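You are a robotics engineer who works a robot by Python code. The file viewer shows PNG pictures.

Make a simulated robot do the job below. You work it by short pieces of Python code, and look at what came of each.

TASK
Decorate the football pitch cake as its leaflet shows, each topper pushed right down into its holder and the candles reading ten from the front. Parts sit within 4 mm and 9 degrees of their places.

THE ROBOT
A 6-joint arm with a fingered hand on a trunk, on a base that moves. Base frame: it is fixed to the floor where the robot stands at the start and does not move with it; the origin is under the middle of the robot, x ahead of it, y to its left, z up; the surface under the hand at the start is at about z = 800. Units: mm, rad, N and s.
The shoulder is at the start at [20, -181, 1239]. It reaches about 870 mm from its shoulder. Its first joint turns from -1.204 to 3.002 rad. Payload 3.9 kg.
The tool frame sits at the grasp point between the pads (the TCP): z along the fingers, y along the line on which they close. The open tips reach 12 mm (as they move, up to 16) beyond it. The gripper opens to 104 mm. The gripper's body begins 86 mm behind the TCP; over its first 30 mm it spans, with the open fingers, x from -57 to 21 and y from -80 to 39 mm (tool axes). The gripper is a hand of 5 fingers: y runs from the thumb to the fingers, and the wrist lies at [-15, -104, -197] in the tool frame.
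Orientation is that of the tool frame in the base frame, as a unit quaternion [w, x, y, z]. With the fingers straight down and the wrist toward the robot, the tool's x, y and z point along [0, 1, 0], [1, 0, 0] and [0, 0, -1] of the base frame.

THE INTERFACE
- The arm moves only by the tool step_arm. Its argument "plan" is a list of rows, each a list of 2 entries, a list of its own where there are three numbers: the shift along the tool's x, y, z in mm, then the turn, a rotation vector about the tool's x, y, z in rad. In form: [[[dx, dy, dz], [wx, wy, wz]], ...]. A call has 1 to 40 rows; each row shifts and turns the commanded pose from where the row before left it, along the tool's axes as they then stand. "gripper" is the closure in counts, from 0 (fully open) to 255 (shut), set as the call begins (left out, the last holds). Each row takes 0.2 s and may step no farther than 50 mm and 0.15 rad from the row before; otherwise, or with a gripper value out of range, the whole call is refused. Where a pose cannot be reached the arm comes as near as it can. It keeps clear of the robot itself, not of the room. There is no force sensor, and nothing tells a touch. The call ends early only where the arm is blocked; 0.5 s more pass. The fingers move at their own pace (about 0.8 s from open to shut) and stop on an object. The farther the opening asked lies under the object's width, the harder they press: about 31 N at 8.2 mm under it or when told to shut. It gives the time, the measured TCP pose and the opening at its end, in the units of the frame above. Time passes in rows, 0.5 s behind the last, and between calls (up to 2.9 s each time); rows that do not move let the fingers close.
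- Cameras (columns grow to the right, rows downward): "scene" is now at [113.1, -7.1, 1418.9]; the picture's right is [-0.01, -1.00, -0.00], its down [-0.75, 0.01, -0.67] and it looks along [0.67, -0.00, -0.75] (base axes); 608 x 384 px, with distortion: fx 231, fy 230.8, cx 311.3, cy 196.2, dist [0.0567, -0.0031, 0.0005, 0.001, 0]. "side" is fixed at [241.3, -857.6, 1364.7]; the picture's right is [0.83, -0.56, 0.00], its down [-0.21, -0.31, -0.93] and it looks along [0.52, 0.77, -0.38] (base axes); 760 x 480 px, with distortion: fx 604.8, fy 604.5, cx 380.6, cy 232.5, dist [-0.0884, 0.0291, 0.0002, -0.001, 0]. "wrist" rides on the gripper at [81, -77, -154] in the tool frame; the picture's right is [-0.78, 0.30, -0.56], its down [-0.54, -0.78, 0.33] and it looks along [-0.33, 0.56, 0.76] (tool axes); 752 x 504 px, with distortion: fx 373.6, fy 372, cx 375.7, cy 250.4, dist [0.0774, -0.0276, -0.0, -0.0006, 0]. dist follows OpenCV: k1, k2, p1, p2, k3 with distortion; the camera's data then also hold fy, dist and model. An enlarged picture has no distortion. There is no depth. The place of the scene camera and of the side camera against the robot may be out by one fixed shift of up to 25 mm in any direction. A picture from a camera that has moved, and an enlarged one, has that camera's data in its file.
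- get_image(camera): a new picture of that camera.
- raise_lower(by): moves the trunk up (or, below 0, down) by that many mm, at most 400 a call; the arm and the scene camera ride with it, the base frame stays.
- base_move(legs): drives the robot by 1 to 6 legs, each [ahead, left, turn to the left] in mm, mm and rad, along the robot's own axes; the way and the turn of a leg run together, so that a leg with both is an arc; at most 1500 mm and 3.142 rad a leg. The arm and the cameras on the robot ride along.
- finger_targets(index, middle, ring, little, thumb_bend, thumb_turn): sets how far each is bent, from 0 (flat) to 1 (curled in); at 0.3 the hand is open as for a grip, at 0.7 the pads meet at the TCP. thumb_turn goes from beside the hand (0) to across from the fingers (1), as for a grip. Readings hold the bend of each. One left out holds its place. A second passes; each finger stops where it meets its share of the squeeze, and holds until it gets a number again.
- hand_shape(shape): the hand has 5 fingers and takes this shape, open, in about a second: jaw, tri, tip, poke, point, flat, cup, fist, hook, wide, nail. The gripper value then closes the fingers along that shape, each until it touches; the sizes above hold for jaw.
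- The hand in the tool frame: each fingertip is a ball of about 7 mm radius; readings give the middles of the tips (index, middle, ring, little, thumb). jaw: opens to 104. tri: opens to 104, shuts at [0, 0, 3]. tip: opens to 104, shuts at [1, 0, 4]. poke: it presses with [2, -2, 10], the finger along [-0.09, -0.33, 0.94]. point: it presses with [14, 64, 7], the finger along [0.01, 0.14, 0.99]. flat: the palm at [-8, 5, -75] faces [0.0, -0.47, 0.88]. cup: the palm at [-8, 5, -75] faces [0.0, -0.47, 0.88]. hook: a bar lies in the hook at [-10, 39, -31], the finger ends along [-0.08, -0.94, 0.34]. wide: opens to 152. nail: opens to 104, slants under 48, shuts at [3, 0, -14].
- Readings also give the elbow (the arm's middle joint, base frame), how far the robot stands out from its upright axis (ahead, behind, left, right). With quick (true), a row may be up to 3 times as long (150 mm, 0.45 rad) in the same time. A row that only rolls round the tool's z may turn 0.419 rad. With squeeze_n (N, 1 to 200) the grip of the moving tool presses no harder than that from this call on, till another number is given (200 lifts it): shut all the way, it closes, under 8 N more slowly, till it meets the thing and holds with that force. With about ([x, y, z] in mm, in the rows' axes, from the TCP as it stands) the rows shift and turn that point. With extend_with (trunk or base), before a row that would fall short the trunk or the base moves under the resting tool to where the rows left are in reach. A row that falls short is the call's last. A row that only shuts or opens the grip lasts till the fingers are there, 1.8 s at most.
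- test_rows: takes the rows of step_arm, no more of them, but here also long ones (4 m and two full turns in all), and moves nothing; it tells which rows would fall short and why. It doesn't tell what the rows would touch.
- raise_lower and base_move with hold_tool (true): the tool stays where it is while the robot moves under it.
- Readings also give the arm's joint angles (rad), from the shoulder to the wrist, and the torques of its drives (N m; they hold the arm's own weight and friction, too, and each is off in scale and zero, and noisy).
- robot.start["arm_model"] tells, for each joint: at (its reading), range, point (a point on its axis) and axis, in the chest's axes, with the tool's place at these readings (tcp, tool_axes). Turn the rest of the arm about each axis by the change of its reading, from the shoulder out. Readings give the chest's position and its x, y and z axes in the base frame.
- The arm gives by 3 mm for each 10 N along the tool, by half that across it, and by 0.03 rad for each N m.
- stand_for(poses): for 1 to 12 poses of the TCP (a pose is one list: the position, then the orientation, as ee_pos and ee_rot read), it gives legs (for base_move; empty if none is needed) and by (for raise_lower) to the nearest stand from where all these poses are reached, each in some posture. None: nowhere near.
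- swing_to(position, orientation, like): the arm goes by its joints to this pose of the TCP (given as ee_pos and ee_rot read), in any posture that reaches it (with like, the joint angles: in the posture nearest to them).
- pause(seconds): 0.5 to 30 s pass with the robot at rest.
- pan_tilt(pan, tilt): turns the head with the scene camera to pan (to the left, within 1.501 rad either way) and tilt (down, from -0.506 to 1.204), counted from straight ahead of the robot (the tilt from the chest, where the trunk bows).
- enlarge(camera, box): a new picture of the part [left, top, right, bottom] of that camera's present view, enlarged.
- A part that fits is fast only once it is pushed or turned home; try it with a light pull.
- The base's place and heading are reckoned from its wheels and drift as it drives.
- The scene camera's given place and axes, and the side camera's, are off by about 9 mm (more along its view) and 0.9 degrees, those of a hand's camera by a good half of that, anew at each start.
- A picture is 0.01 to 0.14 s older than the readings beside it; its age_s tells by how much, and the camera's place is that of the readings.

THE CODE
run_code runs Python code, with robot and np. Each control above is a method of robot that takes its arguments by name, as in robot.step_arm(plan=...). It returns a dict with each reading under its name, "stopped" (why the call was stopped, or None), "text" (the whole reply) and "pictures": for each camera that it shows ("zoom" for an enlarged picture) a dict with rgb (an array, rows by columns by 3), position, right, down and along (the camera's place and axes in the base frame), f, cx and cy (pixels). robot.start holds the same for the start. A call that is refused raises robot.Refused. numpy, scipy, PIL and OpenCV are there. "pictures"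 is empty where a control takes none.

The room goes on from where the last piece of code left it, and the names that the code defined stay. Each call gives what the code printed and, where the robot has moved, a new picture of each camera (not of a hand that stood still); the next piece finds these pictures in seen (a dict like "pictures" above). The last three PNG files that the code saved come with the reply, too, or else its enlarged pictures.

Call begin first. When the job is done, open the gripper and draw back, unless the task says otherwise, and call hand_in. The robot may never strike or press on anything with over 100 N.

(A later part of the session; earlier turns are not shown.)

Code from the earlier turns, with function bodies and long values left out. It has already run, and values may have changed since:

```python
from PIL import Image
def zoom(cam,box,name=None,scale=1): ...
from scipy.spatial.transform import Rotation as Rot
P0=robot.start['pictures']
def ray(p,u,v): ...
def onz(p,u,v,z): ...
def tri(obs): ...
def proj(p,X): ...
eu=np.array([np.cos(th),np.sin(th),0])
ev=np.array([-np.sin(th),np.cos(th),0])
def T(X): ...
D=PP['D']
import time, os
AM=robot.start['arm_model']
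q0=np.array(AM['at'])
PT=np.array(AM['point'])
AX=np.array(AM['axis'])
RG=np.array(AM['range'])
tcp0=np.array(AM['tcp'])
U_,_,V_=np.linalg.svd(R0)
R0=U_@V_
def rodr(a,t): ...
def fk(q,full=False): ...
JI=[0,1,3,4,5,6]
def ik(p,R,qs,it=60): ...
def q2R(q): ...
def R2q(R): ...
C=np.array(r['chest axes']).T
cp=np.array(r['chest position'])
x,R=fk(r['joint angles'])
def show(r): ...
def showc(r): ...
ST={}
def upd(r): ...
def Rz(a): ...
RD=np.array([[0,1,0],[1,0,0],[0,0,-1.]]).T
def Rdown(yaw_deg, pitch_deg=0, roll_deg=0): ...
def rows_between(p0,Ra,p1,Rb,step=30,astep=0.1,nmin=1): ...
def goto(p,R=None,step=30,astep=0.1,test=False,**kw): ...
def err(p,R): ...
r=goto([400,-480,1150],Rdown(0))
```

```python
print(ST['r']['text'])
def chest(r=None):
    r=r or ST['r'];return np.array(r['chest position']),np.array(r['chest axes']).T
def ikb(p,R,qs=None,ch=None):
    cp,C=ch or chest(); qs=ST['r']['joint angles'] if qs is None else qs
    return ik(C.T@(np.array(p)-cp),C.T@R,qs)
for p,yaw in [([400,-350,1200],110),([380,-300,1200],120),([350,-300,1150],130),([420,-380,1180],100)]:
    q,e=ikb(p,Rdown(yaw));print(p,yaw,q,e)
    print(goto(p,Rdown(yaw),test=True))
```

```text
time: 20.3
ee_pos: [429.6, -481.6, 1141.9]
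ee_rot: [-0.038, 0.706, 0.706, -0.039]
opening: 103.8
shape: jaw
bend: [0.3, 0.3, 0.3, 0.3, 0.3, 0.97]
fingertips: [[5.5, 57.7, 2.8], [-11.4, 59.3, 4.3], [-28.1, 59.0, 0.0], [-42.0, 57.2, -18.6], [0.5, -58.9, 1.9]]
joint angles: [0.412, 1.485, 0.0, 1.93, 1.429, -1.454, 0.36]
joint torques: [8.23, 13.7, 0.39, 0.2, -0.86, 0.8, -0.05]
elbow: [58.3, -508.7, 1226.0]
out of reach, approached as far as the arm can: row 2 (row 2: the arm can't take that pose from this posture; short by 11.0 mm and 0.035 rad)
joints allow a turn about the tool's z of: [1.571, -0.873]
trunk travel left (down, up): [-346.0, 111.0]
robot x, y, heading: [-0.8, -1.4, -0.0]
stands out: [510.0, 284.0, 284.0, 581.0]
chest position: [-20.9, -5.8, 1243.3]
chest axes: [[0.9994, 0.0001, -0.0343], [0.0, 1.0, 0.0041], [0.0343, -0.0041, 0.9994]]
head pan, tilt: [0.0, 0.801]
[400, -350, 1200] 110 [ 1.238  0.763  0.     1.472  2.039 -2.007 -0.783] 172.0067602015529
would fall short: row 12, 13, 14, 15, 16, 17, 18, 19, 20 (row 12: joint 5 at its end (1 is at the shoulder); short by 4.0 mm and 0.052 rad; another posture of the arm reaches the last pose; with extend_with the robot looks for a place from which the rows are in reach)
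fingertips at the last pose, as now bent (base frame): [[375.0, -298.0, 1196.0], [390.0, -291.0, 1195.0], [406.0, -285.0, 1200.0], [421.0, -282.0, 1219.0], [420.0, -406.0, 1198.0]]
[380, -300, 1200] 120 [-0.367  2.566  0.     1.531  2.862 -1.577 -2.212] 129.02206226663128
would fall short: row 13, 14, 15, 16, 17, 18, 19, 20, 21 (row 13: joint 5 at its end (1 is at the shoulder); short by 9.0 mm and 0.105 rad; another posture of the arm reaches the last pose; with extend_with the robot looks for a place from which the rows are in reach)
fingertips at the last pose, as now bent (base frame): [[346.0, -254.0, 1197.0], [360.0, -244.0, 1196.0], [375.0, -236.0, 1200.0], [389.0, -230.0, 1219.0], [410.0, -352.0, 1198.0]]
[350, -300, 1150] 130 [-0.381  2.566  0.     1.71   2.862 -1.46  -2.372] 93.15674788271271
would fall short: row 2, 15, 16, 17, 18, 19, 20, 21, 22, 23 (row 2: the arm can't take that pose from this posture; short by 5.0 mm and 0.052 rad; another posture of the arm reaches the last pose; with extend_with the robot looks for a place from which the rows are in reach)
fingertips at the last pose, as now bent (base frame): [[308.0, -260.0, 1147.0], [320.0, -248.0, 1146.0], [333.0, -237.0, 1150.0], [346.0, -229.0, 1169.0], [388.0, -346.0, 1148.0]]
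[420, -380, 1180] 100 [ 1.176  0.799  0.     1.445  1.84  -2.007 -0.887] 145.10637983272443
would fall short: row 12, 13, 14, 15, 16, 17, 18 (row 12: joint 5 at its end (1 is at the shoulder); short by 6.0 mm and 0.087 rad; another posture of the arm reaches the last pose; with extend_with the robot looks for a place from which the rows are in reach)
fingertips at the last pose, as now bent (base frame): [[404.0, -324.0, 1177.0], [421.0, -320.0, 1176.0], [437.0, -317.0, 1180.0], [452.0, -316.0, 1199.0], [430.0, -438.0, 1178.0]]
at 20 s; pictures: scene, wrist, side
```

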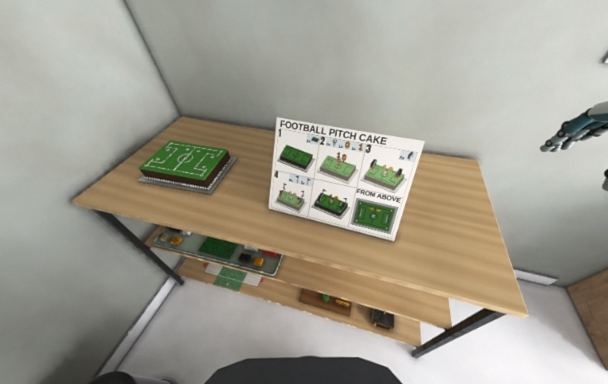

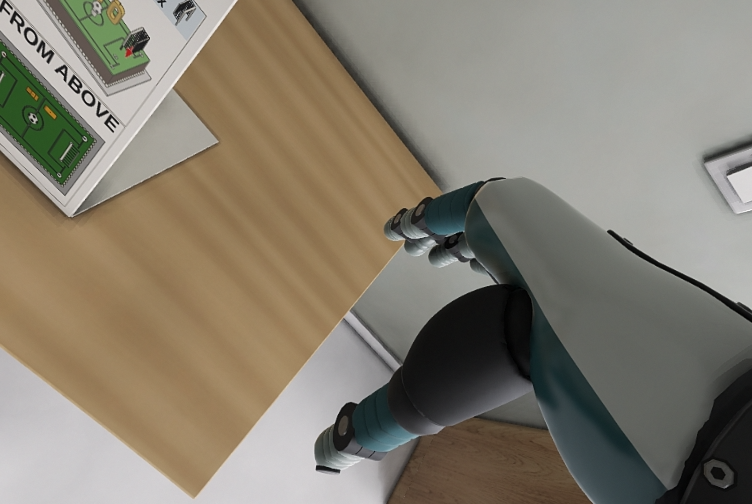

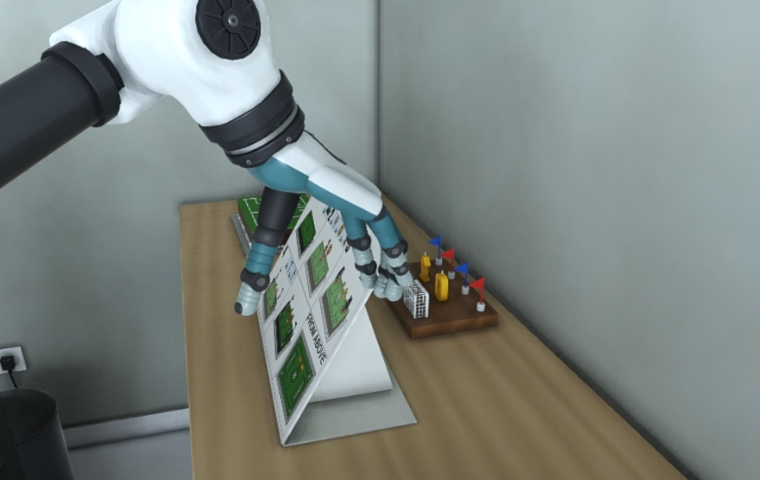

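```python
CAMT=np.array([81,-77,-154.]);
w=P0['wrist'];Rs=q2R(robot.start['ee_rot']);ps=np.array(robot.start['ee_pos'])
CAMT=Rs.T@(w['position']-ps);CAMR=Rs.T@np.c_[w['right'],w['down'],w['along']];print(CAMT,CAMR)
rng=np.random.default_rng(0);cp,C=chest();qc=np.array(ST['r']['joint angles']);best=[]
for k in range(20000):
    q=qc+rng.normal(size=7)*np.array([.3,.3,0,.3,.6,.3,.7]);q=np.clip(q,RG[:,0]+.1*(np.arange(7)!=2),RG[:,1]-.1*(np.arange(7)!=2))
    if q[1]>1.45: continue
    x,R=fk(q);x=C@x+cp;R=C@R
    if x[2]<1050 or x[1]>-420 or x[0]>450 or x[0]<250: continue
    c=x+R@CAMT;a=R@CAMR[:,2];d=np.array([100,-100,150])-c;d/=np.linalg.norm(d)
    ang=np.degrees(np.arccos(a@d))
    best.append((ang+15*np.linalg.norm(q-qc),ang,q,x,R))
best.sort(key=lambda t:t[0])
for b in best[:4]:print(b[:4])
```

```text
[  83.239  -78.5   -154.965] [[-0.775 -0.535 -0.336]
 [ 0.296 -0.777  0.555]
 [-0.558  0.331  0.761]]
(np.float64(16.72808832772151), np.float64(3.1791959103441894), array([ 0.327,  1.324,  0.   ,  1.568,  1.93 , -1.907,  0.802]), array([ 333.53 , -437.915, 1055.372]))
(np.float64(21.113388431878892), np.float64(1.9005508318976296), array([ 0.356,  1.443,  0.   ,  1.291,  1.909, -1.907,  1.25 ]), array([ 343.818, -531.332, 1086.199]))
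(np.float64(22.624998664853372), np.float64(10.752972979145094), array([ 0.321,  1.329,  0.   ,  1.584,  2.002, -1.813,  0.23 ]), array([ 335.285, -431.341, 1053.243]))
(np.float64(23.049250214090225), np.float64(1.5335158756862488), array([ 0.396,  1.402,  0.   ,  1.712,  1.857, -1.802,  1.663]), array([ 389.408, -429.088, 1102.1  ]))
at 20 s; pictures: none, as the robot has not moved
```

```python
def swing(p,R,q=None):
    kw={} if q is None else dict(like=[float(a) for a in q])
    r=upd(robot.swing_to(position=[float(a) for a in p],orientation=R2q(R),**kw));return r
b=best[0]
r=swing(b[3],b[4],b[2]);print(r['text'])
```

```text
time: 22.6
ee_pos: [333.7, -438.3, 1055.4]
ee_rot: [-0.528, 0.719, 0.447, -0.059]
opening: 103.8
shape: jaw
bend: [0.3, 0.3, 0.3, 0.3, 0.3, 0.97]
fingertips: [[5.5, 57.7, 2.8], [-11.4, 59.3, 4.3], [-28.1, 59.0, 0.0], [-42.0, 57.2, -18.6], [0.5, -58.9, 1.9]]
joint angles: [0.326, 1.333, 0.0, 1.585, 1.944, -1.902, 0.817]
joint torques: [7.64, 15.34, 0.19, 1.85, 0.01, 0.18, -0.1]
elbow: [69.1, -503.1, 1175.8]
trunk travel left (down, up): [-346.0, 111.0]
robot x, y, heading: [-0.8, -1.4, -0.0]
stands out: [418.0, 284.0, 284.0, 637.0]
chest position: [-20.7, -6.0, 1242.9]
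chest axes: [[0.9994, 0.0002, -0.0346], [0.0, 1.0, 0.0043], [0.0346, -0.0043, 0.9994]]
head pan, tilt: [0.0, 0.801]
at 23 s; pictures: scene, wrist, side
```

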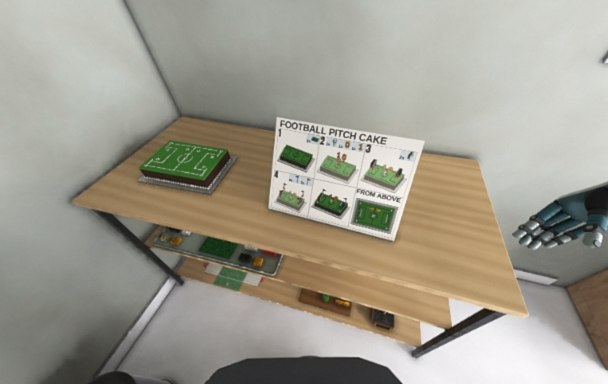

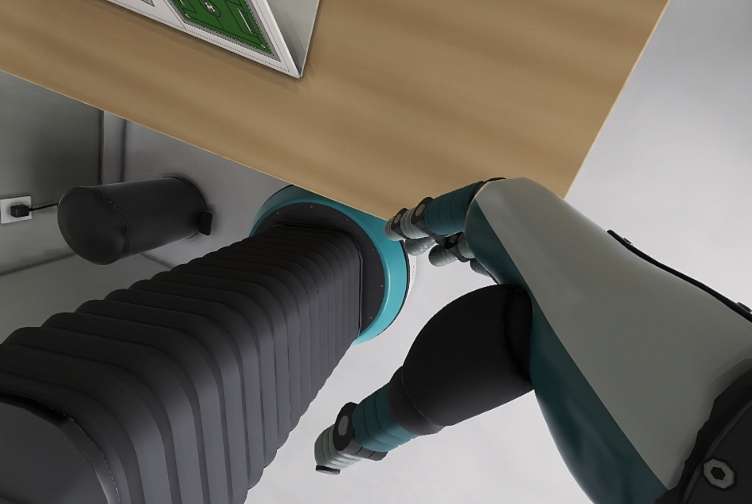

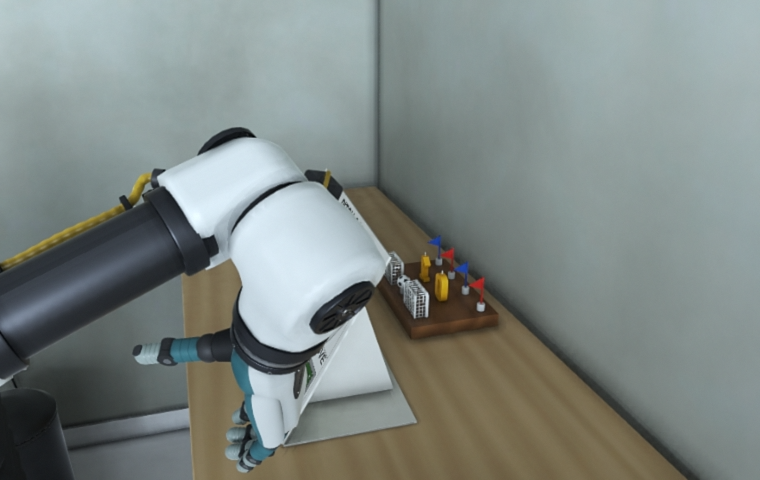

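```python
w=seen['wrist']
for z in (200,250,300):
    print(z,[onz(w,u,v,z)[:2] for u,v in [(262,228),(330,226),(358,250),(358,335),(408,275),(290,187),(252,228),(380,335)]])
for z in (950,1000,1050):
    print(z,[onz(D,u/2,v/2,z)[:2] for u,v in [(510,434),(705,432),(465,447),(755,445),(413,495),(796,492)]])
zs=dict(position=np.array([241.3,-857.6,1364.7]),right=np.array([0.8273,-0.5617,0.]),down=np.array([-0.2123,-0.3127,-0.9258]),along=np.array([0.52,0.766,-0.3779]),f=2396.7,cx=142.6,cy=29.8)
b0=onz(zs,266,453,800);print('blk',T(b0))
for z in (820,824,828):print(z,T(onz(zs,266,407,z)))
for n,uv in dict(BR=(612,355),BL=(400,133),R1=(541,336),B1=(479,270),R2=(424,210),B2=(373,157),c0=(385,296),c1=(317,220),ball=(233,270),g1=(326,364),g1b=(282,366),g1c=(236,305),g2b=(190,236)).items():
    print(n,T(onz(zs,*uv,824)))
```

```text
200 [array([122.845, 211.276]), array([152.231, -26.361]), array([  85.971, -117.306]), array([-203.522, -120.137]), array([  26.356, -274.934]), array([261.711, 103.21 ]), array([119.208, 248.399]), array([-189.12 , -194.289])]
250 [array([137.565, 177.003]), array([165.505, -48.946]), array([ 102.505, -135.417]), array([-172.748, -138.109]), array([  45.822, -285.291]), array([269.6  ,  74.252]), array([134.106, 212.3  ]), array([-159.055, -208.613])]
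300 [array([152.285, 142.73 ]), array([178.78, -71.53]), array([ 119.038, -153.528]), array([-141.975, -156.08 ]), array([  65.288, -295.648]), array([277.49 ,  45.294]), array([149.005, 176.2  ]), array([-128.99 , -222.937])]
950 [array([183.904, 104.696]), array([185.69 , -83.471]), array([171.354, 146.296]), array([ 173.047, -130.043]), array([126.971, 188.146]), array([ 129.375, -162.833])]
1000 [array([171.366,  91.998]), array([172.947, -74.546]), array([160.259, 128.817]), array([ 161.757, -115.766]), array([120.975, 165.859]), array([ 123.104, -144.787])]
1050 [array([158.828,  79.3  ]), array([160.204, -65.62 ]), array([149.163, 111.339]), array([ 150.467, -101.488]), array([114.98 , 143.571]), array([ 116.832, -126.742])]
blk [799.917  64.243 800.   ]
820 [801.461  69.15  820.   ]
824 [798.927  63.023 824.   ]
828 [796.393  56.897 828.   ]
BR [961.978  53.722 824.   ]
BL [972.375 302.044 824.   ]
R1 [940.015  79.47  824.   ]
B1 [942.034 146.229 824.   ]
R2 [944.719 213.294 824.   ]
B2 [946.127 279.009 824.   ]
c0 [888.691 137.246 824.   ]
c1 [889.381 220.613 824.   ]
ball [830.603 184.76  824.   ]
g1 [837.745  88.265 824.   ]
g1b [818.579  93.038 824.   ]
g1c [819.461 151.956 824.   ]
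g2b [823.378 224.943 824.   ]
at 23 s; pictures: none, as the robot has not moved
```

```python
def bro(a,t):
    K=np.array([[0,-a[2],a[1]],[a[2],0,-a[0]],[-a[1],a[0],0]]);return np.eye(3)+np.sin(t)[:,None,None]*K+(1-np.cos(t))[:,None,None]*(K@K)
def bfk(Q):
    N=len(Q);R=np.tile(np.eye(3),(N,1,1));t=np.zeros((N,3));ps=np.zeros((N,7,3));ax=np.zeros((N,7,3))
    for i in range(7):
        ps[:,i]=R@PT[i]+t;ax[:,i]=R@AX[i]
        if i==2: continue
        Ri=bro(AX[i],Q[:,i]-q0[i]);t=np.einsum('nij,nj->ni',R,PT[i]-Ri@PT[i])+t;R=R@Ri
    return R@tcp0+t,R@R0,ps,ax
def bik(P,Rt,Q,it=30):
    Q=Q.copy()
    for k in range(it):
        x,Rx,ps,ax=bfk(Q)
        e=np.c_[P-x,200*Rot.from_matrix(Rt@Rx.transpose(0,2,1)).as_rotvec()]
        J=np.concatenate([np.cross(ax[:,JI],x[:,None]-ps[:,JI]),200*ax[:,JI]],2) # N,6j,6
        A=J@J.transpose(0,2,1)+(100 if k<it-8 else 5)*np.eye(6)
        dq=np.linalg.solve(A,(J@e[:,:,None]))[:,:,0]
        dq*=np.minimum(1,0.5/np.maximum(np.abs(dq).max(1),1e-9))[:,None]
        Q[:,JI]+=dq;Q=np.clip(Q,RG[:,0],RG[:,1])
    x,Rx,ps,ax=bfk(Q)
    e=np.c_[P-x,200*Rot.from_matrix(Rt@Rx.transpose(0,2,1)).as_rotvec()]
    return Q,np.linalg.norm(e,axis=1)
def chest_at(u,v,hd,zc):
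    dx=np.interp(zc,[1033,1137,1239,1348],[38.8,2.6,-19,-30]);tl=np.interp(zc,[1033,1137,1239,1348],[.255,.121,.036,0])
    H=Rz(np.radians(hd));return np.array([u,v,0])+H@np.array([dx,-4,zc]),H@rodr(np.array([0,1.,0]),tl)
LF=np.array([[541,-127,800],[560,305,800],[692,-127,1057]],float) # origin, along v, up (table frame)
def d_leaf(X):
    a=LF[1]-LF[0];b=LF[2]-LF[0];la=np.linalg.norm(a);a=a/la;b=b-(b@a)*a;lb=np.linalg.norm(b);b=b/lb
    Y=X-LF[0];s=np.clip(Y@a,0,la);t=np.clip(Y@b,0,lb)
    return np.linalg.norm(Y-s[...,None]*a-t[...,None]*b,axis=-1)
def spheres(Q):
    x,R,ps,ax=bfk(Q);S=[];rad=[]
    w5=ps[:,5]-61.7*ax[:,5]; el=w5-ax[:,4]*300
    for f in np.linspace(0.3,1,5): S.append(ps[:,1]+f*(ps[:,3]-ps[:,1]));rad.append(52)
    for d,rr in [(300,52),(260,50),(220,45),(180,42),(140,40),(100,40),(70,44),(35,45),(0,45)]: S.append(w5-ax[:,4]*d);rad.append(rr)
    S.append(ps[:,5]);rad.append(55);S.append(ps[:,6]);rad.append(45)
    for pt,rr in [((83,-78,-155),28),((40,-70,-150),28),((-17,-45,-125),42),((-17,-15,-95),42),((-17,20,-60),42),((0,-45,-70),22),((0,-30,-30),15),((-20,35,-25),35)]:
        S.append(x+R@np.array(pt,float));rad.append(rr)
    return np.stack(S,1),np.array(rad)
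def clear(Q,cp,C):
    S,rad=spheres(Q);W=S@C.T+cp if C.ndim==2 else np.einsum('nij,nkj->nki',C,S)+cp[:,None]
    dl=(d_leaf(W)-rad).min(1);dw=(1025-W[...,0]-rad).min(1);dw=np.minimum(dw,(985-W[...,1]-rad).min(1))
    dt=np.where(W[...,0]>370,W[...,2]-800-rad,999)[:,:-2].min(1)
    return np.minimum(np.minimum(dl,dw),dt)
SEEDS=np.array([[.6,.6,0,1,1.2,-1.2,0],[.6,.6,0,1,-1.5,1.2,2.5],[.6,.6,0,1,-1.5,1.2,-2.5],[0.9,0.2,0,1,0,-1.2,1.5],[0.9,.2,0,1,0,-1.2,-1.5],[-.3,2.1,0,1,2.2,-1,0],[-.3,2.1,0,1,-.7,1,2.5],[-.3,2.1,0,1,-.7,1,-2.5],[-.3,2.1,0,1,2.2,-1,-2],[-.3,2.1,0,1,2.2,-1,2]])
def solve_many(tasks):
    # tasks: list of (p,R,cp,C) in table frame
    n=len(tasks);m=len(SEEDS)
    P=np.repeat(np.array([t[3].T@(t[0]-t[2]) for t in tasks]),m,0);Rt=np.repeat(np.array([t[3].T@t[1] for t in tasks]),m,0)
    cps=np.repeat(np.array([t[2] for t in tasks]),m,0);Cs=np.repeat(np.array([t[3] for t in tasks]),m,0)
    Q,e=bik(P,Rt,np.tile(SEEDS,(n,1)))
    cl=clear(Q,cps,Cs);cl[e>1]=-999
    cl=cl.reshape(n,m);Q=Q.reshape(n,m,7);j=cl.argmax(1)
    return cl[np.arange(n),j],Q[np.arange(n),j],cl,Q
parts=dict(R1=(940,80),B1=(942,146),R2=(945,213),B2=(946,279),c0=(889,137),c1=(889,221),ball=(831,185),g1=(829,120),g2=(832,250))
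t0=time.time()
yaws=[-135,-90,-45,0,45,90,135,180]
for st in [(175,330,0,1345),(175,330,45,1345),(175,330,90,1345),(175,330,70,1240),(175,330,70,1137),(175,150,80,1345),(175,150,80,1240),(175,330,110,1240)]:
    cpp,CC=chest_at(*st)
    tasks=[(np.array([*parts[k],862.]),Rdown(y),cpp,CC) for k in parts for y in yaws]
    cl=solve_many(tasks)[0].reshape(len(parts),-1)
    print(st);
    for k,row in zip(parts,cl):print('  ',k.ljust(4),' '.join('%5s'%('.' if c<-900 else int(c)) for c in row))
print(time.time()-t0)
```

```text
(175, 330, 0, 1345)
   R1       .     .     .     .     .     .     .     .
   B1       .     .     .     .     .     .     .     .
   R2       .     .     .     .     .     .     .     .
   B2       .     .     .     .     .     .     .     .
   c0       .     .     .     .     .     .     .     .
   c1       .     .     .     .     .     .     .     .
   ball     .     .     .   -33     .     .     .     .
   g1       .     .   -42   -32     .     .     .     .
   g2       .     .     .   -38     .     .     .     .
(175, 330, 45, 1345)
   R1       .     .   -34     5     .     .     .     .
   B1       .     .   -36   -21     .     .     .     .
   R2       .     .   -34     4     6     .     .     .
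   B2       .     .     3     3     5     .     .     .
   c0       .   -18    17    12    12     .     .     .
   c1       .     .   -34     4    -7     .     .     .
   ball     .   -39   -40   -33   -24    22     .     .
   g1       .   -39   -16   -40    -6    32     .     .
   g2       .     3   -16   -35   -25    10     .     .
(175, 330, 90, 1345)
   R1       .     .     .     .     .     .     .     .
   B1       .   -27     .     .     .     .     .     .
   R2       .   -30     .     .     6     .     .     .
   B2       .   -31     .     .     .     .     .     .
   c0       .     .     .     .     .     .     .     .
   c1       .    25     .     .     .     .     .     .
   ball    52     .     .     .     .     .     .     .
   g1      54     .     .     .     .     .     .     .
   g2      51     .     .     .     .     .     .     .
(175, 330, 70, 1240)
   R1       .     .     .     .     .     .     .     .
   B1       .   -27     .     .     .     .     .     .
   R2       .   -30     .     .     .     .     .     .
   B2       .   -31     .     .     .     9     .     .
   c0      -5     .     .     .     .    24     .     .
   c1      -5     .     .     .     .     .     .     .
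   ball     .     .     .     .     .     .     .    34
   g1       .     .     .     .     .     .    27    36
   g2      51     .     .     .     .     .     .    33
(175, 330, 70, 1137)
   R1       .     .     .     .     .     .     .     .
   B1       .     .     .     .     .     .     .     .
   R2       .     .     .     .     .   -27     .     .
   B2       .   -32     .     .     .     .     .     .
   c0       .     .     .     .     .     .     .     .
   c1       .     .     .     .     .     .     .     .
   ball     .     .     .     .     .     .     .     .
   g1       .     .     .     .     .     .     .     .
   g2       .     .     .     .     .     .     .     .
(175, 150, 80, 1345)
   R1       .   -25    39     .    11     .     .     .
   B1       .     .    37    13     9     .     .     .
   R2       .     .    34    10     6     .     .     .
   B2       .     .    33     9     5     .     .     .
   c0       .    25    43     .     .    63     .     .
   c1       .    25   -24    22     .    66     .     .
   ball    52    50   -38     .     .     .    54     .
   g1      54    51     .     .     .     .    56    36
   g2       .    37   -15   -35     .    30    53     .
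(175, 150, 80, 1240)
   R1       .     .     .     .     .     .     .     .
   B1       .   -27     .     .     .    13     .     .
   R2       .   -31     .     .     .    10     .     .
   B2       .     .    33     .     .     9     .     .
   c0      -5     .     .     .     .     .    -3     .
   c1       .    24     .     .     .     .    -3     .
   ball    52     .     .     .     .     .     .    34
   g1       .     .     .     .     .     .     .     .
   g2       .    65     .     .     .     .     .    27
(175, 330, 110, 1240)
   R1       .     .     .     .     .     .     .     .
   B1       .     .     .     .     .     .     .     .
   R2       .     .     .     .     .     .     .     .
   B2       .     .     .     .     .     .     .     .
   c0       .     .     .     .     .     .     .     .
   c1       .     .     .     .     .     .     .     .
   ball     .     .     .     .     .     .     .     .
   g1       .     .     .     .     .     .     .     .
   g2       .     .     .     .     .     .     .     .
0.9700155258178711
at 23 s; pictures: none, as the robot has not moved
```

```python
SEEDS=np.array([[a,b,0,1.0,c,d,e] for a,b in [(.7,.6),(-.4,2.1)] for c,d in [(-2,-1),(0,-1),(2,-1),(-2,1),(0,1),(2,1)] for e in (-1.8,1.8)])
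_b=bik
def solve_many(tasks,it=45):
    n=len(tasks);m=len(SEEDS)
    P=np.repeat(np.array([t[3].T@(t[0]-t[2]) for t in tasks]),m,0);Rt=np.repeat(np.array([t[3].T@t[1] for t in tasks]),m,0)
    cps=np.repeat(np.array([t[2] for t in tasks]),m,0);Cs=np.repeat(np.array([t[3] for t in tasks]),m,0)
    Q,e=bik(P,Rt,np.tile(SEEDS,(n,1)),it)
    cl=clear(Q,cps,Cs);cl[e>1]=-999
    cl=cl.reshape(n,m);Q=Q.reshape(n,m,7);j=cl.argmax(1)
    return cl[np.arange(n),j],Q[np.arange(n),j],cl,Q
yaws=list(range(-180,180,30))
t0=time.time()
print('       ',' '.join('%5d'%y for y in yaws))
for st in [(175,330,30,1345),(175,330,45,1345),(175,330,60,1345),(175,230,45,1345),(175,230,60,1345),(175,230,60,1270),(175,130,60,1345),(175,130,75,1345),(175,130,45,1345),(175,30,70,1345)]:
    cpp,CC=chest_at(*st)
    tasks=[(np.array([*parts[k],862.]),Rdown(y),cpp,CC) for k in parts for y in yaws]
    cl,Qb,_,_=solve_many(tasks);cl=cl.reshape(len(parts),-1);Qb=Qb.reshape(len(parts),-1,7)
    print(st);
    for k,row,qq in zip(parts,cl,Qb):print('  ',k.ljust(4),' '.join('%5s'%('.' if c<-900 else str(int(c))+('u' if q[1]>1.57 else 'd')) for c,q in zip(row,qq)))
print(time.time()-t0)
```

```text
-180  -150  -120   -90   -60   -30     0    30    60    90   120   150
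(175, 330, 30, 1345)
   R1       .     .     .     .     .     .    1d     .     .     .     .     .
   B1       .     .     .     .     .  -11d    4d     .     .     .     .     .
   R2       .     .     .     .     .     .  -10d     .     .     .     .     .
   B2       .     .     .     .     .     .     .     .     .     .     .     .
   c0       .     .     .     .  -35d  -34d  -43d  -16d     .     .     .     .
   c1       .     .     .     .   14d  -38d  -21d  -22d   27d     .     .     .
   ball     .     .     .    8d  -32d  -34d  -33d  -30d  -13d   29d     .     .
   g1       .     .     .  -37d  -34d  -34d  -32d  -28d   -4d     .     .     .
   g2       .     .     .   20d    4d  -31d  -43d  -29d  -19d   16d     .     .
(175, 330, 45, 1345)
   R1       .     .     .     .  -13d   25d    5d    9d     .     .     .     .
   B1       .     .     .     .  -13d   20d  -21d    7d     .     .     .     .
   R2       .     .     .     .     .  -29d    4d   -4d     .     .     .     .
   B2       .     .     .     .     .  -24d    3d   -6d     .     .     .     .
   c0       .     .     .  -18d  -30d   20d   12d  -13d   26d     .     .     .
   c1       .     .     .     .  -32d  -37d    4d  -14d    8d     .     .     .
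   ball     .     .  -17d  -39d  -32d  -29d  -33d  -20d    3d   22d     .     .
   g1       .     .  -24d  -39d    2d  -28d  -32d  -27d    6d   32d     .     .
   g2       .     .     .    3d  -11d  -31d  -35d  -41d  -12d   10d     .     .
(175, 330, 60, 1345)
   R1       .     .     .     .   24d   29d   15d    9d     .     .     .     .
   B1       .     .     .     .   22d   27d   13d    7d     .     .     .     .
   R2       .     .     .     .  -19d   24d    9d    4d     .     .     .     .
   B2       .     .     .     .   -9d   23d    9d    3d    9d     .     .     .
   c0       .     .     .   25d   61d   30d   26d     .   57d     .     .     .
   c1       .     .     .   25d   40d   26d   22d   16d   54d     .     .     .
   ball     .     .   36d   41d    1d  -29d     .     .    5u   31d   53d     .
   g1       .     .   48d   51d    2d     .     .     .    6d   32d     .     .
   g2       .     .   27d   21d   11d  -31d  -35d     .  -13d   30d   47d     .
(175, 230, 45, 1345)
   R1       .     .     .     .  -12d  -30d    6d    0d     .     .     .     .
   B1       .     .     .     .     .  -29d    4d   -7d     .     .     .     .
   R2       .     .     .     .     .  -25d    3d   -2d     .     .     .     .
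   B2       .     .     .     .     .     .  -25d    3d     .     .     .     .
   c0       .     .     .     .  -29d  -33d    4d  -11d    5d     .     .     .
   c1       .     .     .     .  -37d  -36d   -7d  -20d   -7d     .     .     .
   ball     .     .     .  -37d  -33d  -35d  -33d  -39d  -18d    4d     .     .
   g1       .     .   -9d  -38d  -33d  -36d  -32d  -16d   -5d   16d     .     .
   g2       .     .     .   14d  -12d  -31d  -41d  -40d  -23d   -3d     .     .
(175, 230, 60, 1345)
   R1       .     .     .     .   24d   29d   15d    9d     .     .     .     .
   B1       .     .     .     .  -22d   27d   13d    7d   13d     .     .     .
   R2       .     .     .     .  -16d   24d    9d    4d   10d     .     .     .
   B2       .     .     .     .     .  -35d    9d    3d    9d     .     .     .
   c0       .     .     .  -22d   35d   30d   26d   24d   57d   55d     .     .
   c1       .     .     .  -16d  -28d   25d   22d  -30d   28d   39d     .     .
   ball     .     .   26d   13d    1d  -29d  -33d   -9d    0d   31d   41d     .
   g1       .     .   31d   31d    2d  -28d     .     .     .   32d   53d     .
   g2       .     .   18d  -14d  -29d  -31d  -35d  -11d    2d   30d   28d     .
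(175, 230, 60, 1270)
   R1       .     .     .  -40d   24u     .     .     .   15d     .     .     .
   B1       .     .     .  -35d    9d   27d   12u     .   13d     .     .     .
   R2       .     .     .     .  -31d    5d   10d    4d   10d     .     .     .
   B2       .     .     .     .  -40d  -39d   -3d  -34d  -11d     .     .     .
   c0       .     .  -36d    3d   61u     .     .     .     .   66d     .     .
   c1       .     .     .  -37d  -12d   26u   22d     .   39d   37d     .     .
   ball   12d     .     .   -8d    1d  -29u     .     .     .     .   55d    3d
   g1     13d     .    7d   51u     .     .     .     .     .     .   75d   23d
   g2       .     .     .     .  -17d  -31d  -35d     .     .   30d   16d   -5d
(175, 130, 60, 1345)
   R1       .     .     .     .  -23d   29d   15d    9d   15d     .     .     .
   B1       .     .     .     .   -5d  -39d   13d    7d   13d     .     .     .
   R2       .     .     .     .     .  -34d   10d    4d   10d     .     .     .
   B2       .     .     .     .     .     .  -27d    3d     .     .     .     .
   c0       .     .     .   -3d  -26d   19d   26d  -28d   22d   36d     .     .
   c1       .     .     .     .  -35d  -33d    7d  -34d   -5d   25d     .     .
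   ball     .     .     .  -39d  -35d  -42d  -33d   -9d   -2d   23d   23d     .
   g1       .     .  -19d  -36d  -35d  -28d  -32d   -9d    3d   32d   35d     .
   g2       .     .     .    0d  -24d  -31d  -38d  -11d  -15d    2d   23d     .
(175, 130, 75, 1345)
   R1       .     .     .     .   24d   29d   15d    9d   15d     .     .     .
   B1       .     .     .     .   22d   27d   13d    7d   13d     .     .     .
   R2       .     .     .     .  -11d   24d   10d    4d   10d     .     .     .
   B2       .     .     .     .     .  -36d    9d   -2d    9d     .     .     .
   c0       .     .     .   25d   61d   30d     .     .   35d   66d     .     .
   c1       .     .     .   -5d   34d   26d   22d   46d   42d   66d     .     .
   ball     .     .   38d   34d    1d  -29d  -33u     .     .   31d   73d   41d
   g1       .   54d   50d   51d    2d     .     .     .     .     .   75d   43d
   g2       .     .     .   20d   11d  -31d  -35d  -11d    4d   30d   61d     .
(175, 130, 45, 1345)
   R1       .     .     .     .     .  -30d    3d   -4d     .     .     .     .
   B1       .     .     .     .     .  -21d  -23d   -3d     .     .     .     .
   R2       .     .     .     .     .     .  -21d    5d     .     .     .     .
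   B2       .     .     .     .     .     .     .     .     .     .     .     .
   c0       .     .     .     .   13d  -33d  -10d  -22d   -9d     .     .     .
   c1       .     .     .     .     .    0d  -41d  -25d   -8d     .     .     .
   ball     .     .     .     .   -6d  -35d  -43d  -39d  -27d   -5d     .     .
   g1       .     .     .  -34d  -33d  -34d  -32d  -38d  -23d    0d     .     .
   g2       .     .     .     .    5d  -31d  -41d  -40d  -30d   -2d     .     .
(175, 30, 70, 1345)
   R1       .     .     .     .  -19d   29d   15d    9d   15d     .     .     .
   B1       .     .     .     .     .  -36d   13d   -7d   13d     .     .     .
   R2       .     .     .     .     .  -12d   10d  -17d   10d     .     .     .
   B2       .     .     .     .     .     .  -17d    3d     .     .     .     .
   c0       .     .     .     .  -28d   24d   26d   50d   27d   44d     .     .
   c1       .     .     .     .     .  -34d   12d   17d    3d   28d     .     .
   ball     .     .     .  -32d  -37d  -44d  -33d   -9d    5d   30d   27d     .
   g1       .     .    0d  -36d  -37d  -28d  -32d   -9d    6d   32d   48d     .
   g2       .     .     .     .  -23d  -32d  -37d  -11d   -3d    5d   41d     .
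5.753947019577026
at 23 s; pictures: none, as the robot has not moved
```

```python
R=Rdown(0);p=np.array([440,-450,1200.]);q,e=ikb(p,R,[.6,1.3,0,1.8,1.5,-1.4,.3]);print(q,e)
r=swing(p,R,q);show(r)
r=robot.pan_tilt(pan=-0.85,tilt=0.4)
def box_at(cam_p,X,half,aspect=None):
    uv=proj(cam_p,X)[0];H,W=cam_p['rgb'].shape[:2];hh=half*H/W if aspect is None else half*aspect
    l=int(round(np.clip(uv[0]-half,0,W-2*half)));t=int(round(np.clip(uv[1]-hh,0,H-2*hh)))
    return [l,t,int(l+2*half),int(t+2*hh)]
def cam(c): return robot.get_image(camera=c)['pictures'][c]
def grid(ims,name,cols=2,size=None):
    ims=[Image.fromarray(i) if isinstance(i,np.ndarray) else i for i in ims]
    if size: ims=[i.resize((size,int(size*i.height/i.width)),Image.LANCZOS) for i in ims]
    w=max(i.width for i in ims);h=max(i.height for i in ims);rows=(len(ims)+cols-1)//cols
    G=Image.new('RGB',(w*cols,h*rows))
    for k,i in enumerate(ims):G.paste(i,((k%cols)*w,(k//cols)*h))
    G.save(name)
sd=cam('side');sc=cam('scene')
for sh in ('tip','tri','nail'):
    ims=[]
    r=upd(robot.hand_shape(shape=sh))
    for g in (150,235):
        r=upd(robot.step_arm(plan=[[[0,0,0],[0,0,0]]]*4,gripper=g))
        print(sh,g,r['opening'],r['fingertips'],r['bend'])
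        ims+= [zoom('side',box_at(sd,p+[0,0,50],190))['rgb'],zoom('scene',box_at(sc,p+[0,0,50],70))['rgb'],cam('wrist')['rgb']]
    grid(ims,sh+'.png',3,520)
```

```text
[ 0.714  1.238  0.     1.977  1.276 -1.732  0.388] 0.005143591690865694
t 24.4 stop None pos [ 438.6 -451.2 1199.6] T [ 540.996 -321.364 1199.6  ] open 103.8 q [0.728, 1.234, 0.0, 1.986, 1.281, -1.747, 0.394] trunk [-346.0, 111.0]
tip 150 38.8 [[0.3, 27.7, 4.7], [-9.5, -3.6, -47.0], [-24.5, -7.4, -55.1], [-35.7, -8.3, -61.4], [-0.6, -28.6, 3.0]] [0.53, 0.93, 0.95, 0.96, 0.55, 1.0]
tip 235 8.0 [[1.1, 11.2, 4.7], [-9.5, -3.6, -47.0], [-24.5, -7.4, -55.1], [-35.7, -8.3, -61.4], [0.4, -12.3, 3.2]] [0.65, 0.93, 0.95, 0.96, 0.66, 1.0]
tri 150 40.5 [[9.0, 28.1, 4.3], [-9.2, 27.9, 3.1], [-25.4, -6.5, -55.7], [-37.4, -8.1, -61.7], [0.4, -29.1, 3.1]] [0.54, 0.54, 0.95, 0.96, 0.55, 1.0]
tri 235 6.3 [[9.0, 11.1, 4.9], [-9.9, 10.4, 3.9], [-25.0, -7.0, -54.9], [-37.4, -8.1, -61.7], [-0.7, -11.5, 3.1]] [0.66, 0.67, 0.95, 0.96, 0.68, 1.0]
nail 150 41.6 [[0.5, 27.9, -14.1], [-9.0, -4.6, -47.2], [-24.6, -6.5, -56.3], [-36.0, -8.1, -62.1], [-0.3, -29.0, -15.3]] [0.63, 0.93, 0.95, 0.96, 0.42, 1.0]
nail 235 8.1 [[3.7, 11.3, -14.0], [-9.0, -4.6, -47.2], [-24.6, -6.5, -56.3], [-37.0, -8.7, -61.6], [2.7, -11.7, -15.5]] [0.74, 0.93, 0.95, 0.96, 0.5, 1.0]
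at 42 s; pictures: scene, wrist, side, tip.png, tri.png, nail.png
```

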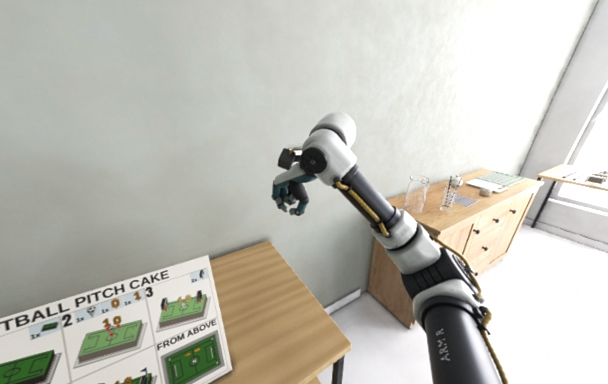

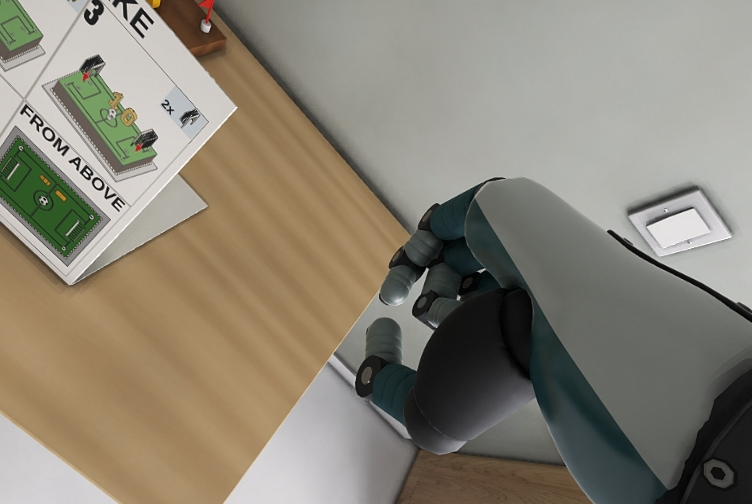

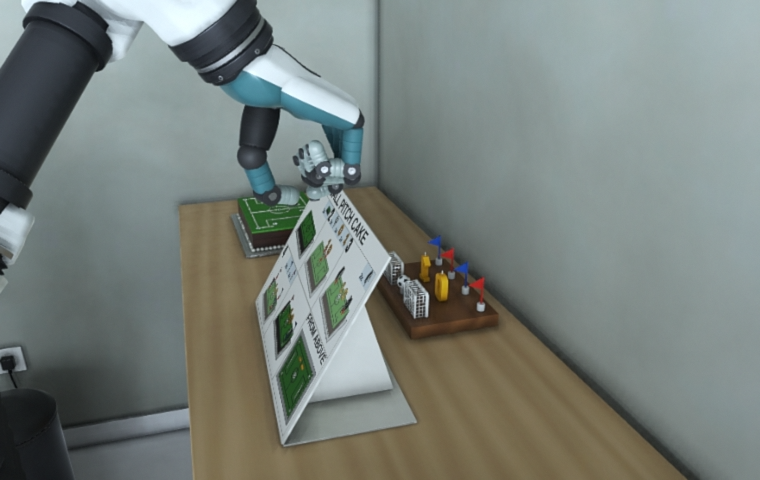

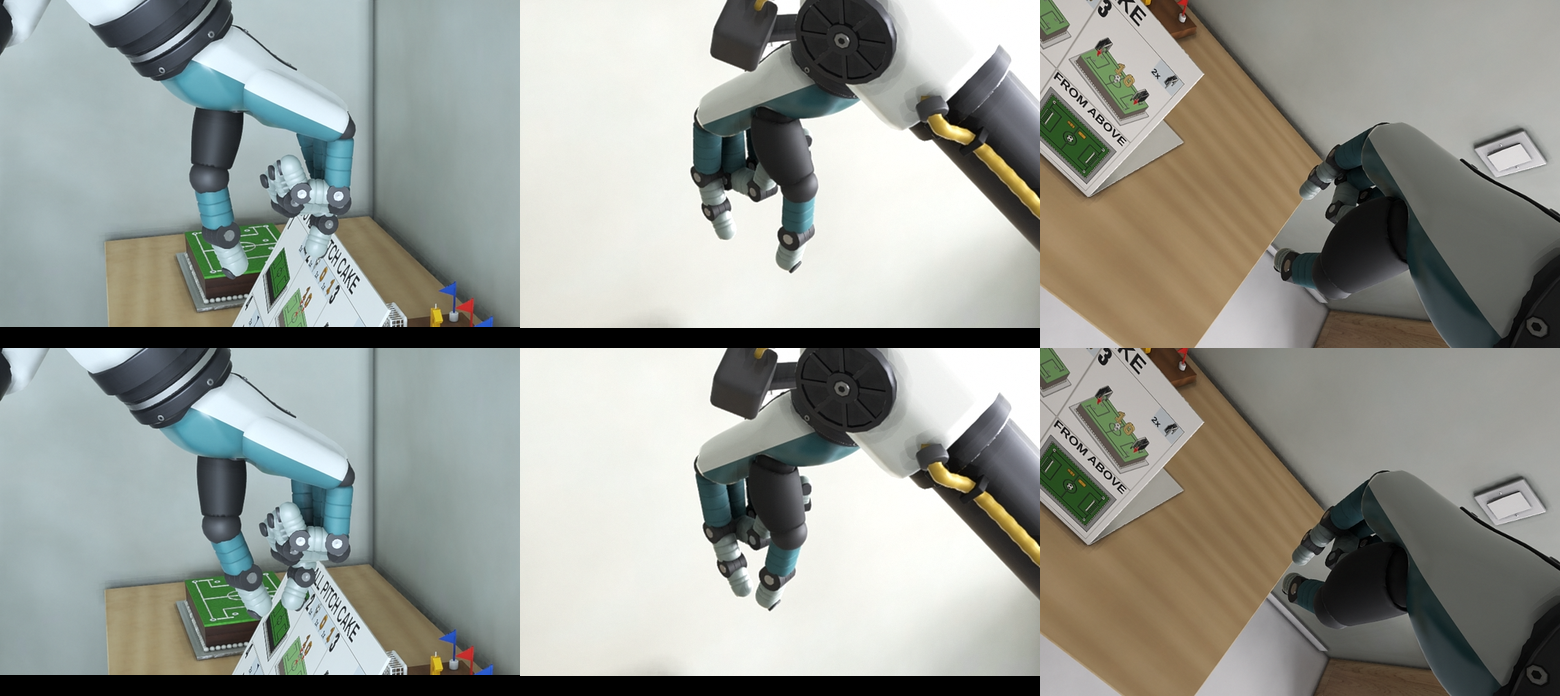

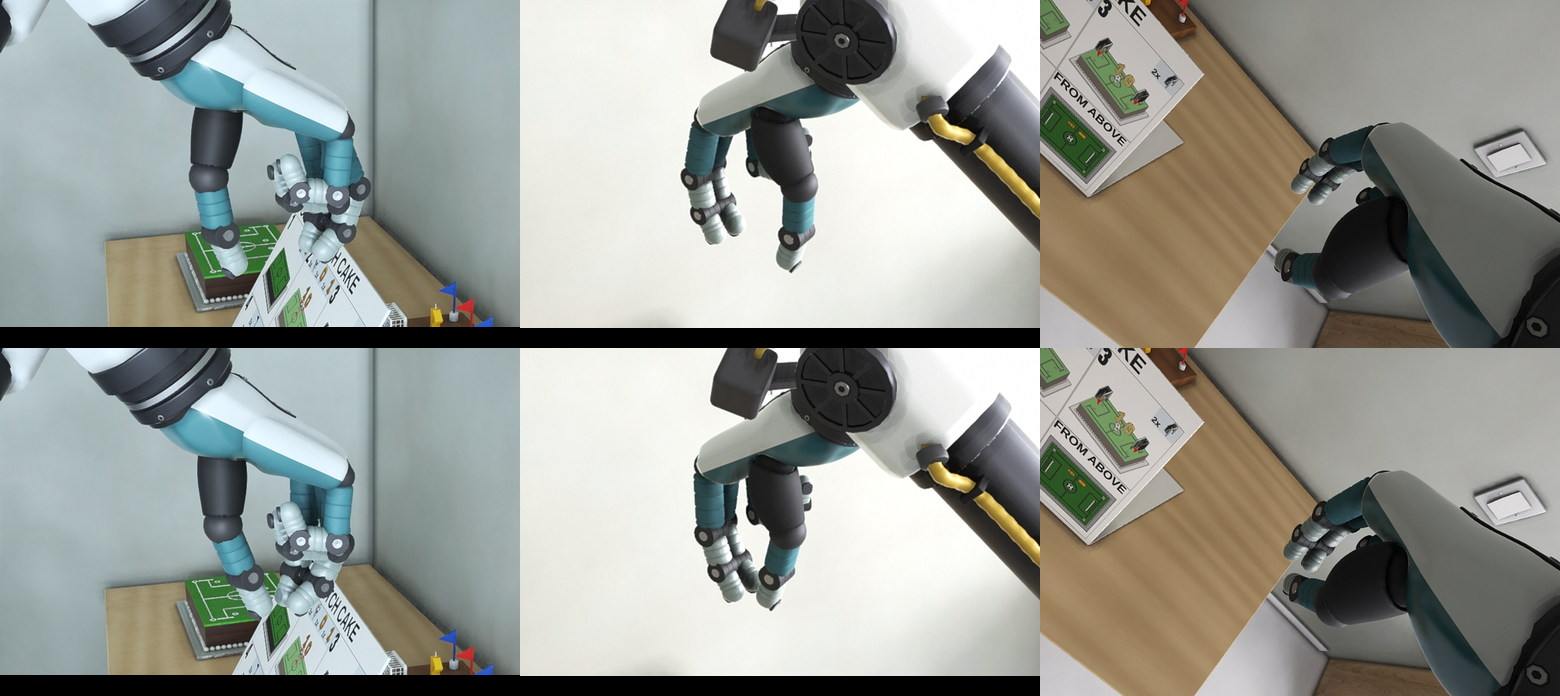

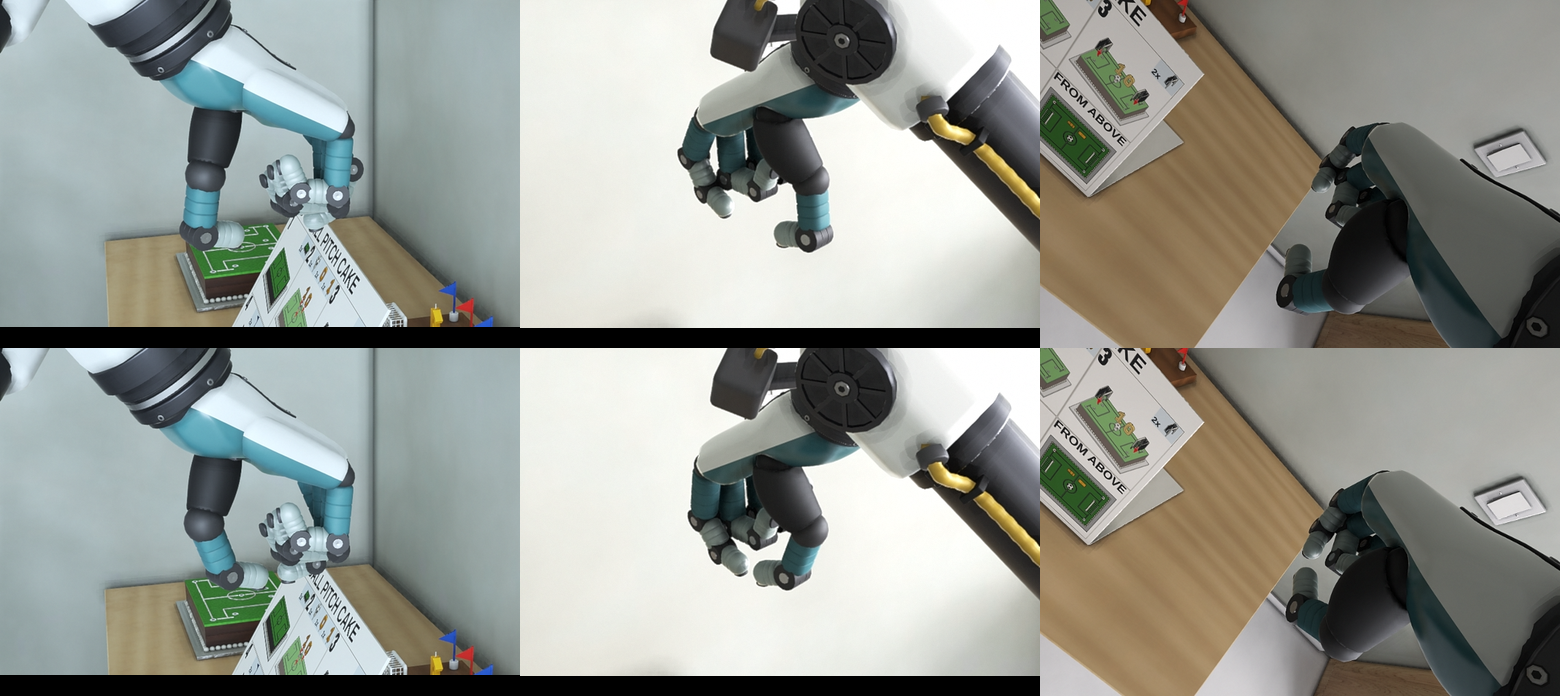

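```python
r=upd(robot.hand_shape(shape='tip'))
for uv in [(361,335),(600,398),(810,452)]: print('low',T(onz(D,uv[0]/2,uv[1]/2,66)))
for uv in [(280,272),(560,345),(868,419)]: print('mid',T(onz(D,uv[0]/2,uv[1]/2,349)))
def B(X): X=np.array(X,float);return X[0]*eu+X[1]*ev+np.array([0,0,X[2]])
r=upd(robot.raise_lower(by=105));show(r);print(r['elbow'])
tg=B([120,290,0]);print(tg)
r=upd(robot.base_move(legs=[[float(tg[0]),float(tg[1]),0.0]]));print(r['text'])
r=upd(robot.pan_tilt(pan=0,tilt=0.85))
```

```text
low [487.45  975.468  66.   ]
low [480.775 199.987  66.   ]
low [ 480.315 -425.288   66.   ]
mid [ 508.177 1036.619  349.   ]
mid [500.272 293.153 349.   ]
mid [ 504.164 -446.14   349.   ]
t 44.5 stop None pos [ 439.4 -451.1 1304.4] T [ 541.742 -321.059 1304.4  ] open 97.1 q [0.757, 1.121, 0.0, 1.953, 1.187, -1.836, 0.353] trunk [-451.0, 6.0]
[129.8, -477.5, 1264.2]
[191.403 248.727   0.   ]
time: 51.6
ee_pos: [615.2, -215.7, 1305.6]
ee_rot: [0.0, 0.708, 0.706, 0.001]
opening: 97.1
shape: tip
bend: [0.31, 0.93, 0.95, 0.96, 0.33, 0.97]
fingertips: [[-0.4, 55.1, 2.9], [-9.0, -4.6, -47.2], [-24.6, -6.5, -56.3], [-37.0, -8.7, -61.6], [0.8, -58.8, 1.6]]
joint angles: [0.768, 1.11, 0.0, 1.953, 1.18, -1.852, 0.351]
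joint torques: [9.84, 9.42, -0.14, 2.15, -0.63, 0.79, 0.03]
elbow: [309.3, -244.4, 1263.6]
trunk travel left (down, up): [-450.0, 7.0]
robot x, y, heading: [176.1, 233.9, -0.001]
stands out: [506.0, 325.0, 291.0, 558.0]
chest position: [145.5, 230.1, 1346.0]
chest axes: [[1.0, -0.0027, -0.0009], [0.0027, 1.0, 0.004], [0.0009, -0.004, 1.0]]
head pan, tilt: [-0.848, 0.4]
stopped in leg 1: the robot was blocked (the scanner: something stands in the base's way); the commanded pose is now the measured one
at 54 s; pictures: scene, wrist, side
```

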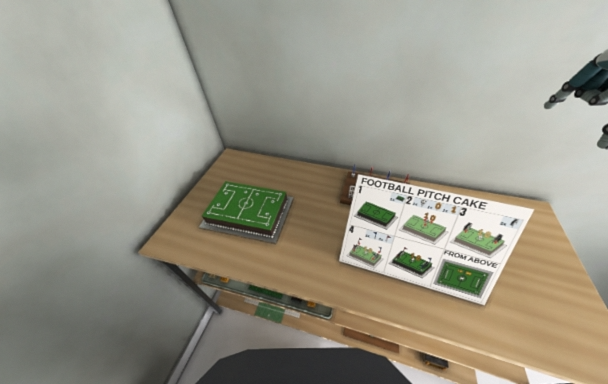

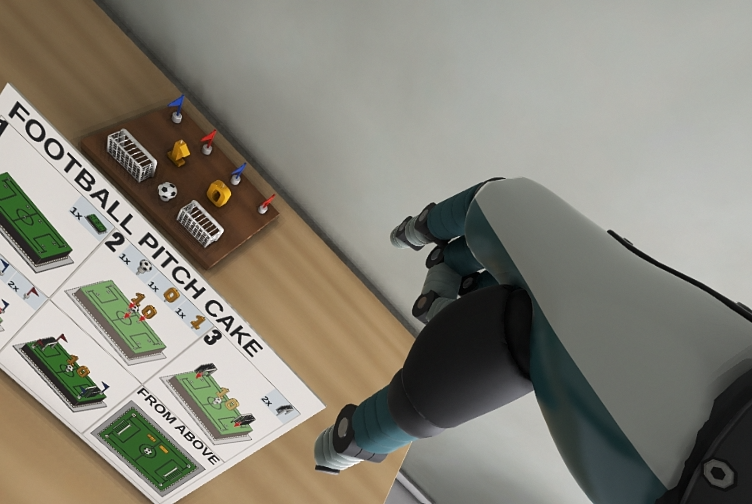

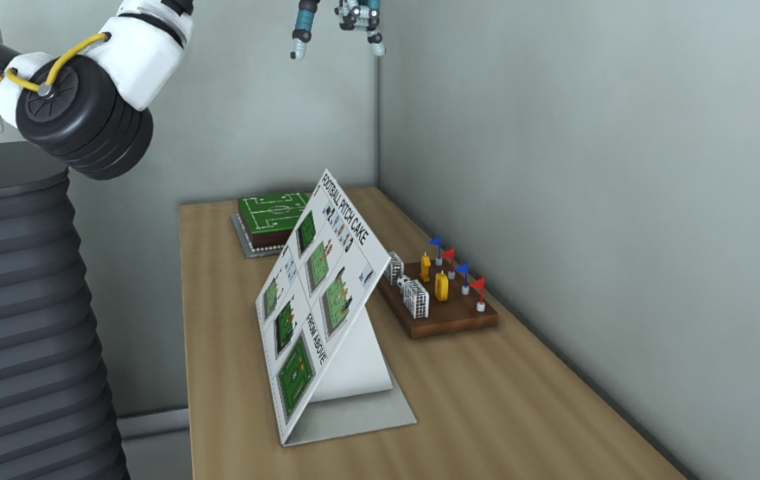

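```python
r=upd(robot.pan_tilt(pan=1.45,tilt=1.15))
L2=cam('scene');Image.fromarray(L2['rgb']).resize((1216,768),Image.LANCZOS).save('a.png')
print(r['stands out'],r['robot x, y, heading'])
print(proj(L2,[[68,557,10],[689,801,0],[-239,505,0]])*2)
```

```text
[506.0, 325.0, 291.0, 558.0] [176.1, 233.9, -0.001]
[[579.272 517.981]
 [753.697 423.678]
 [480.71  549.265]]
at 58 s; pictures: scene, wrist, side, a.png
```

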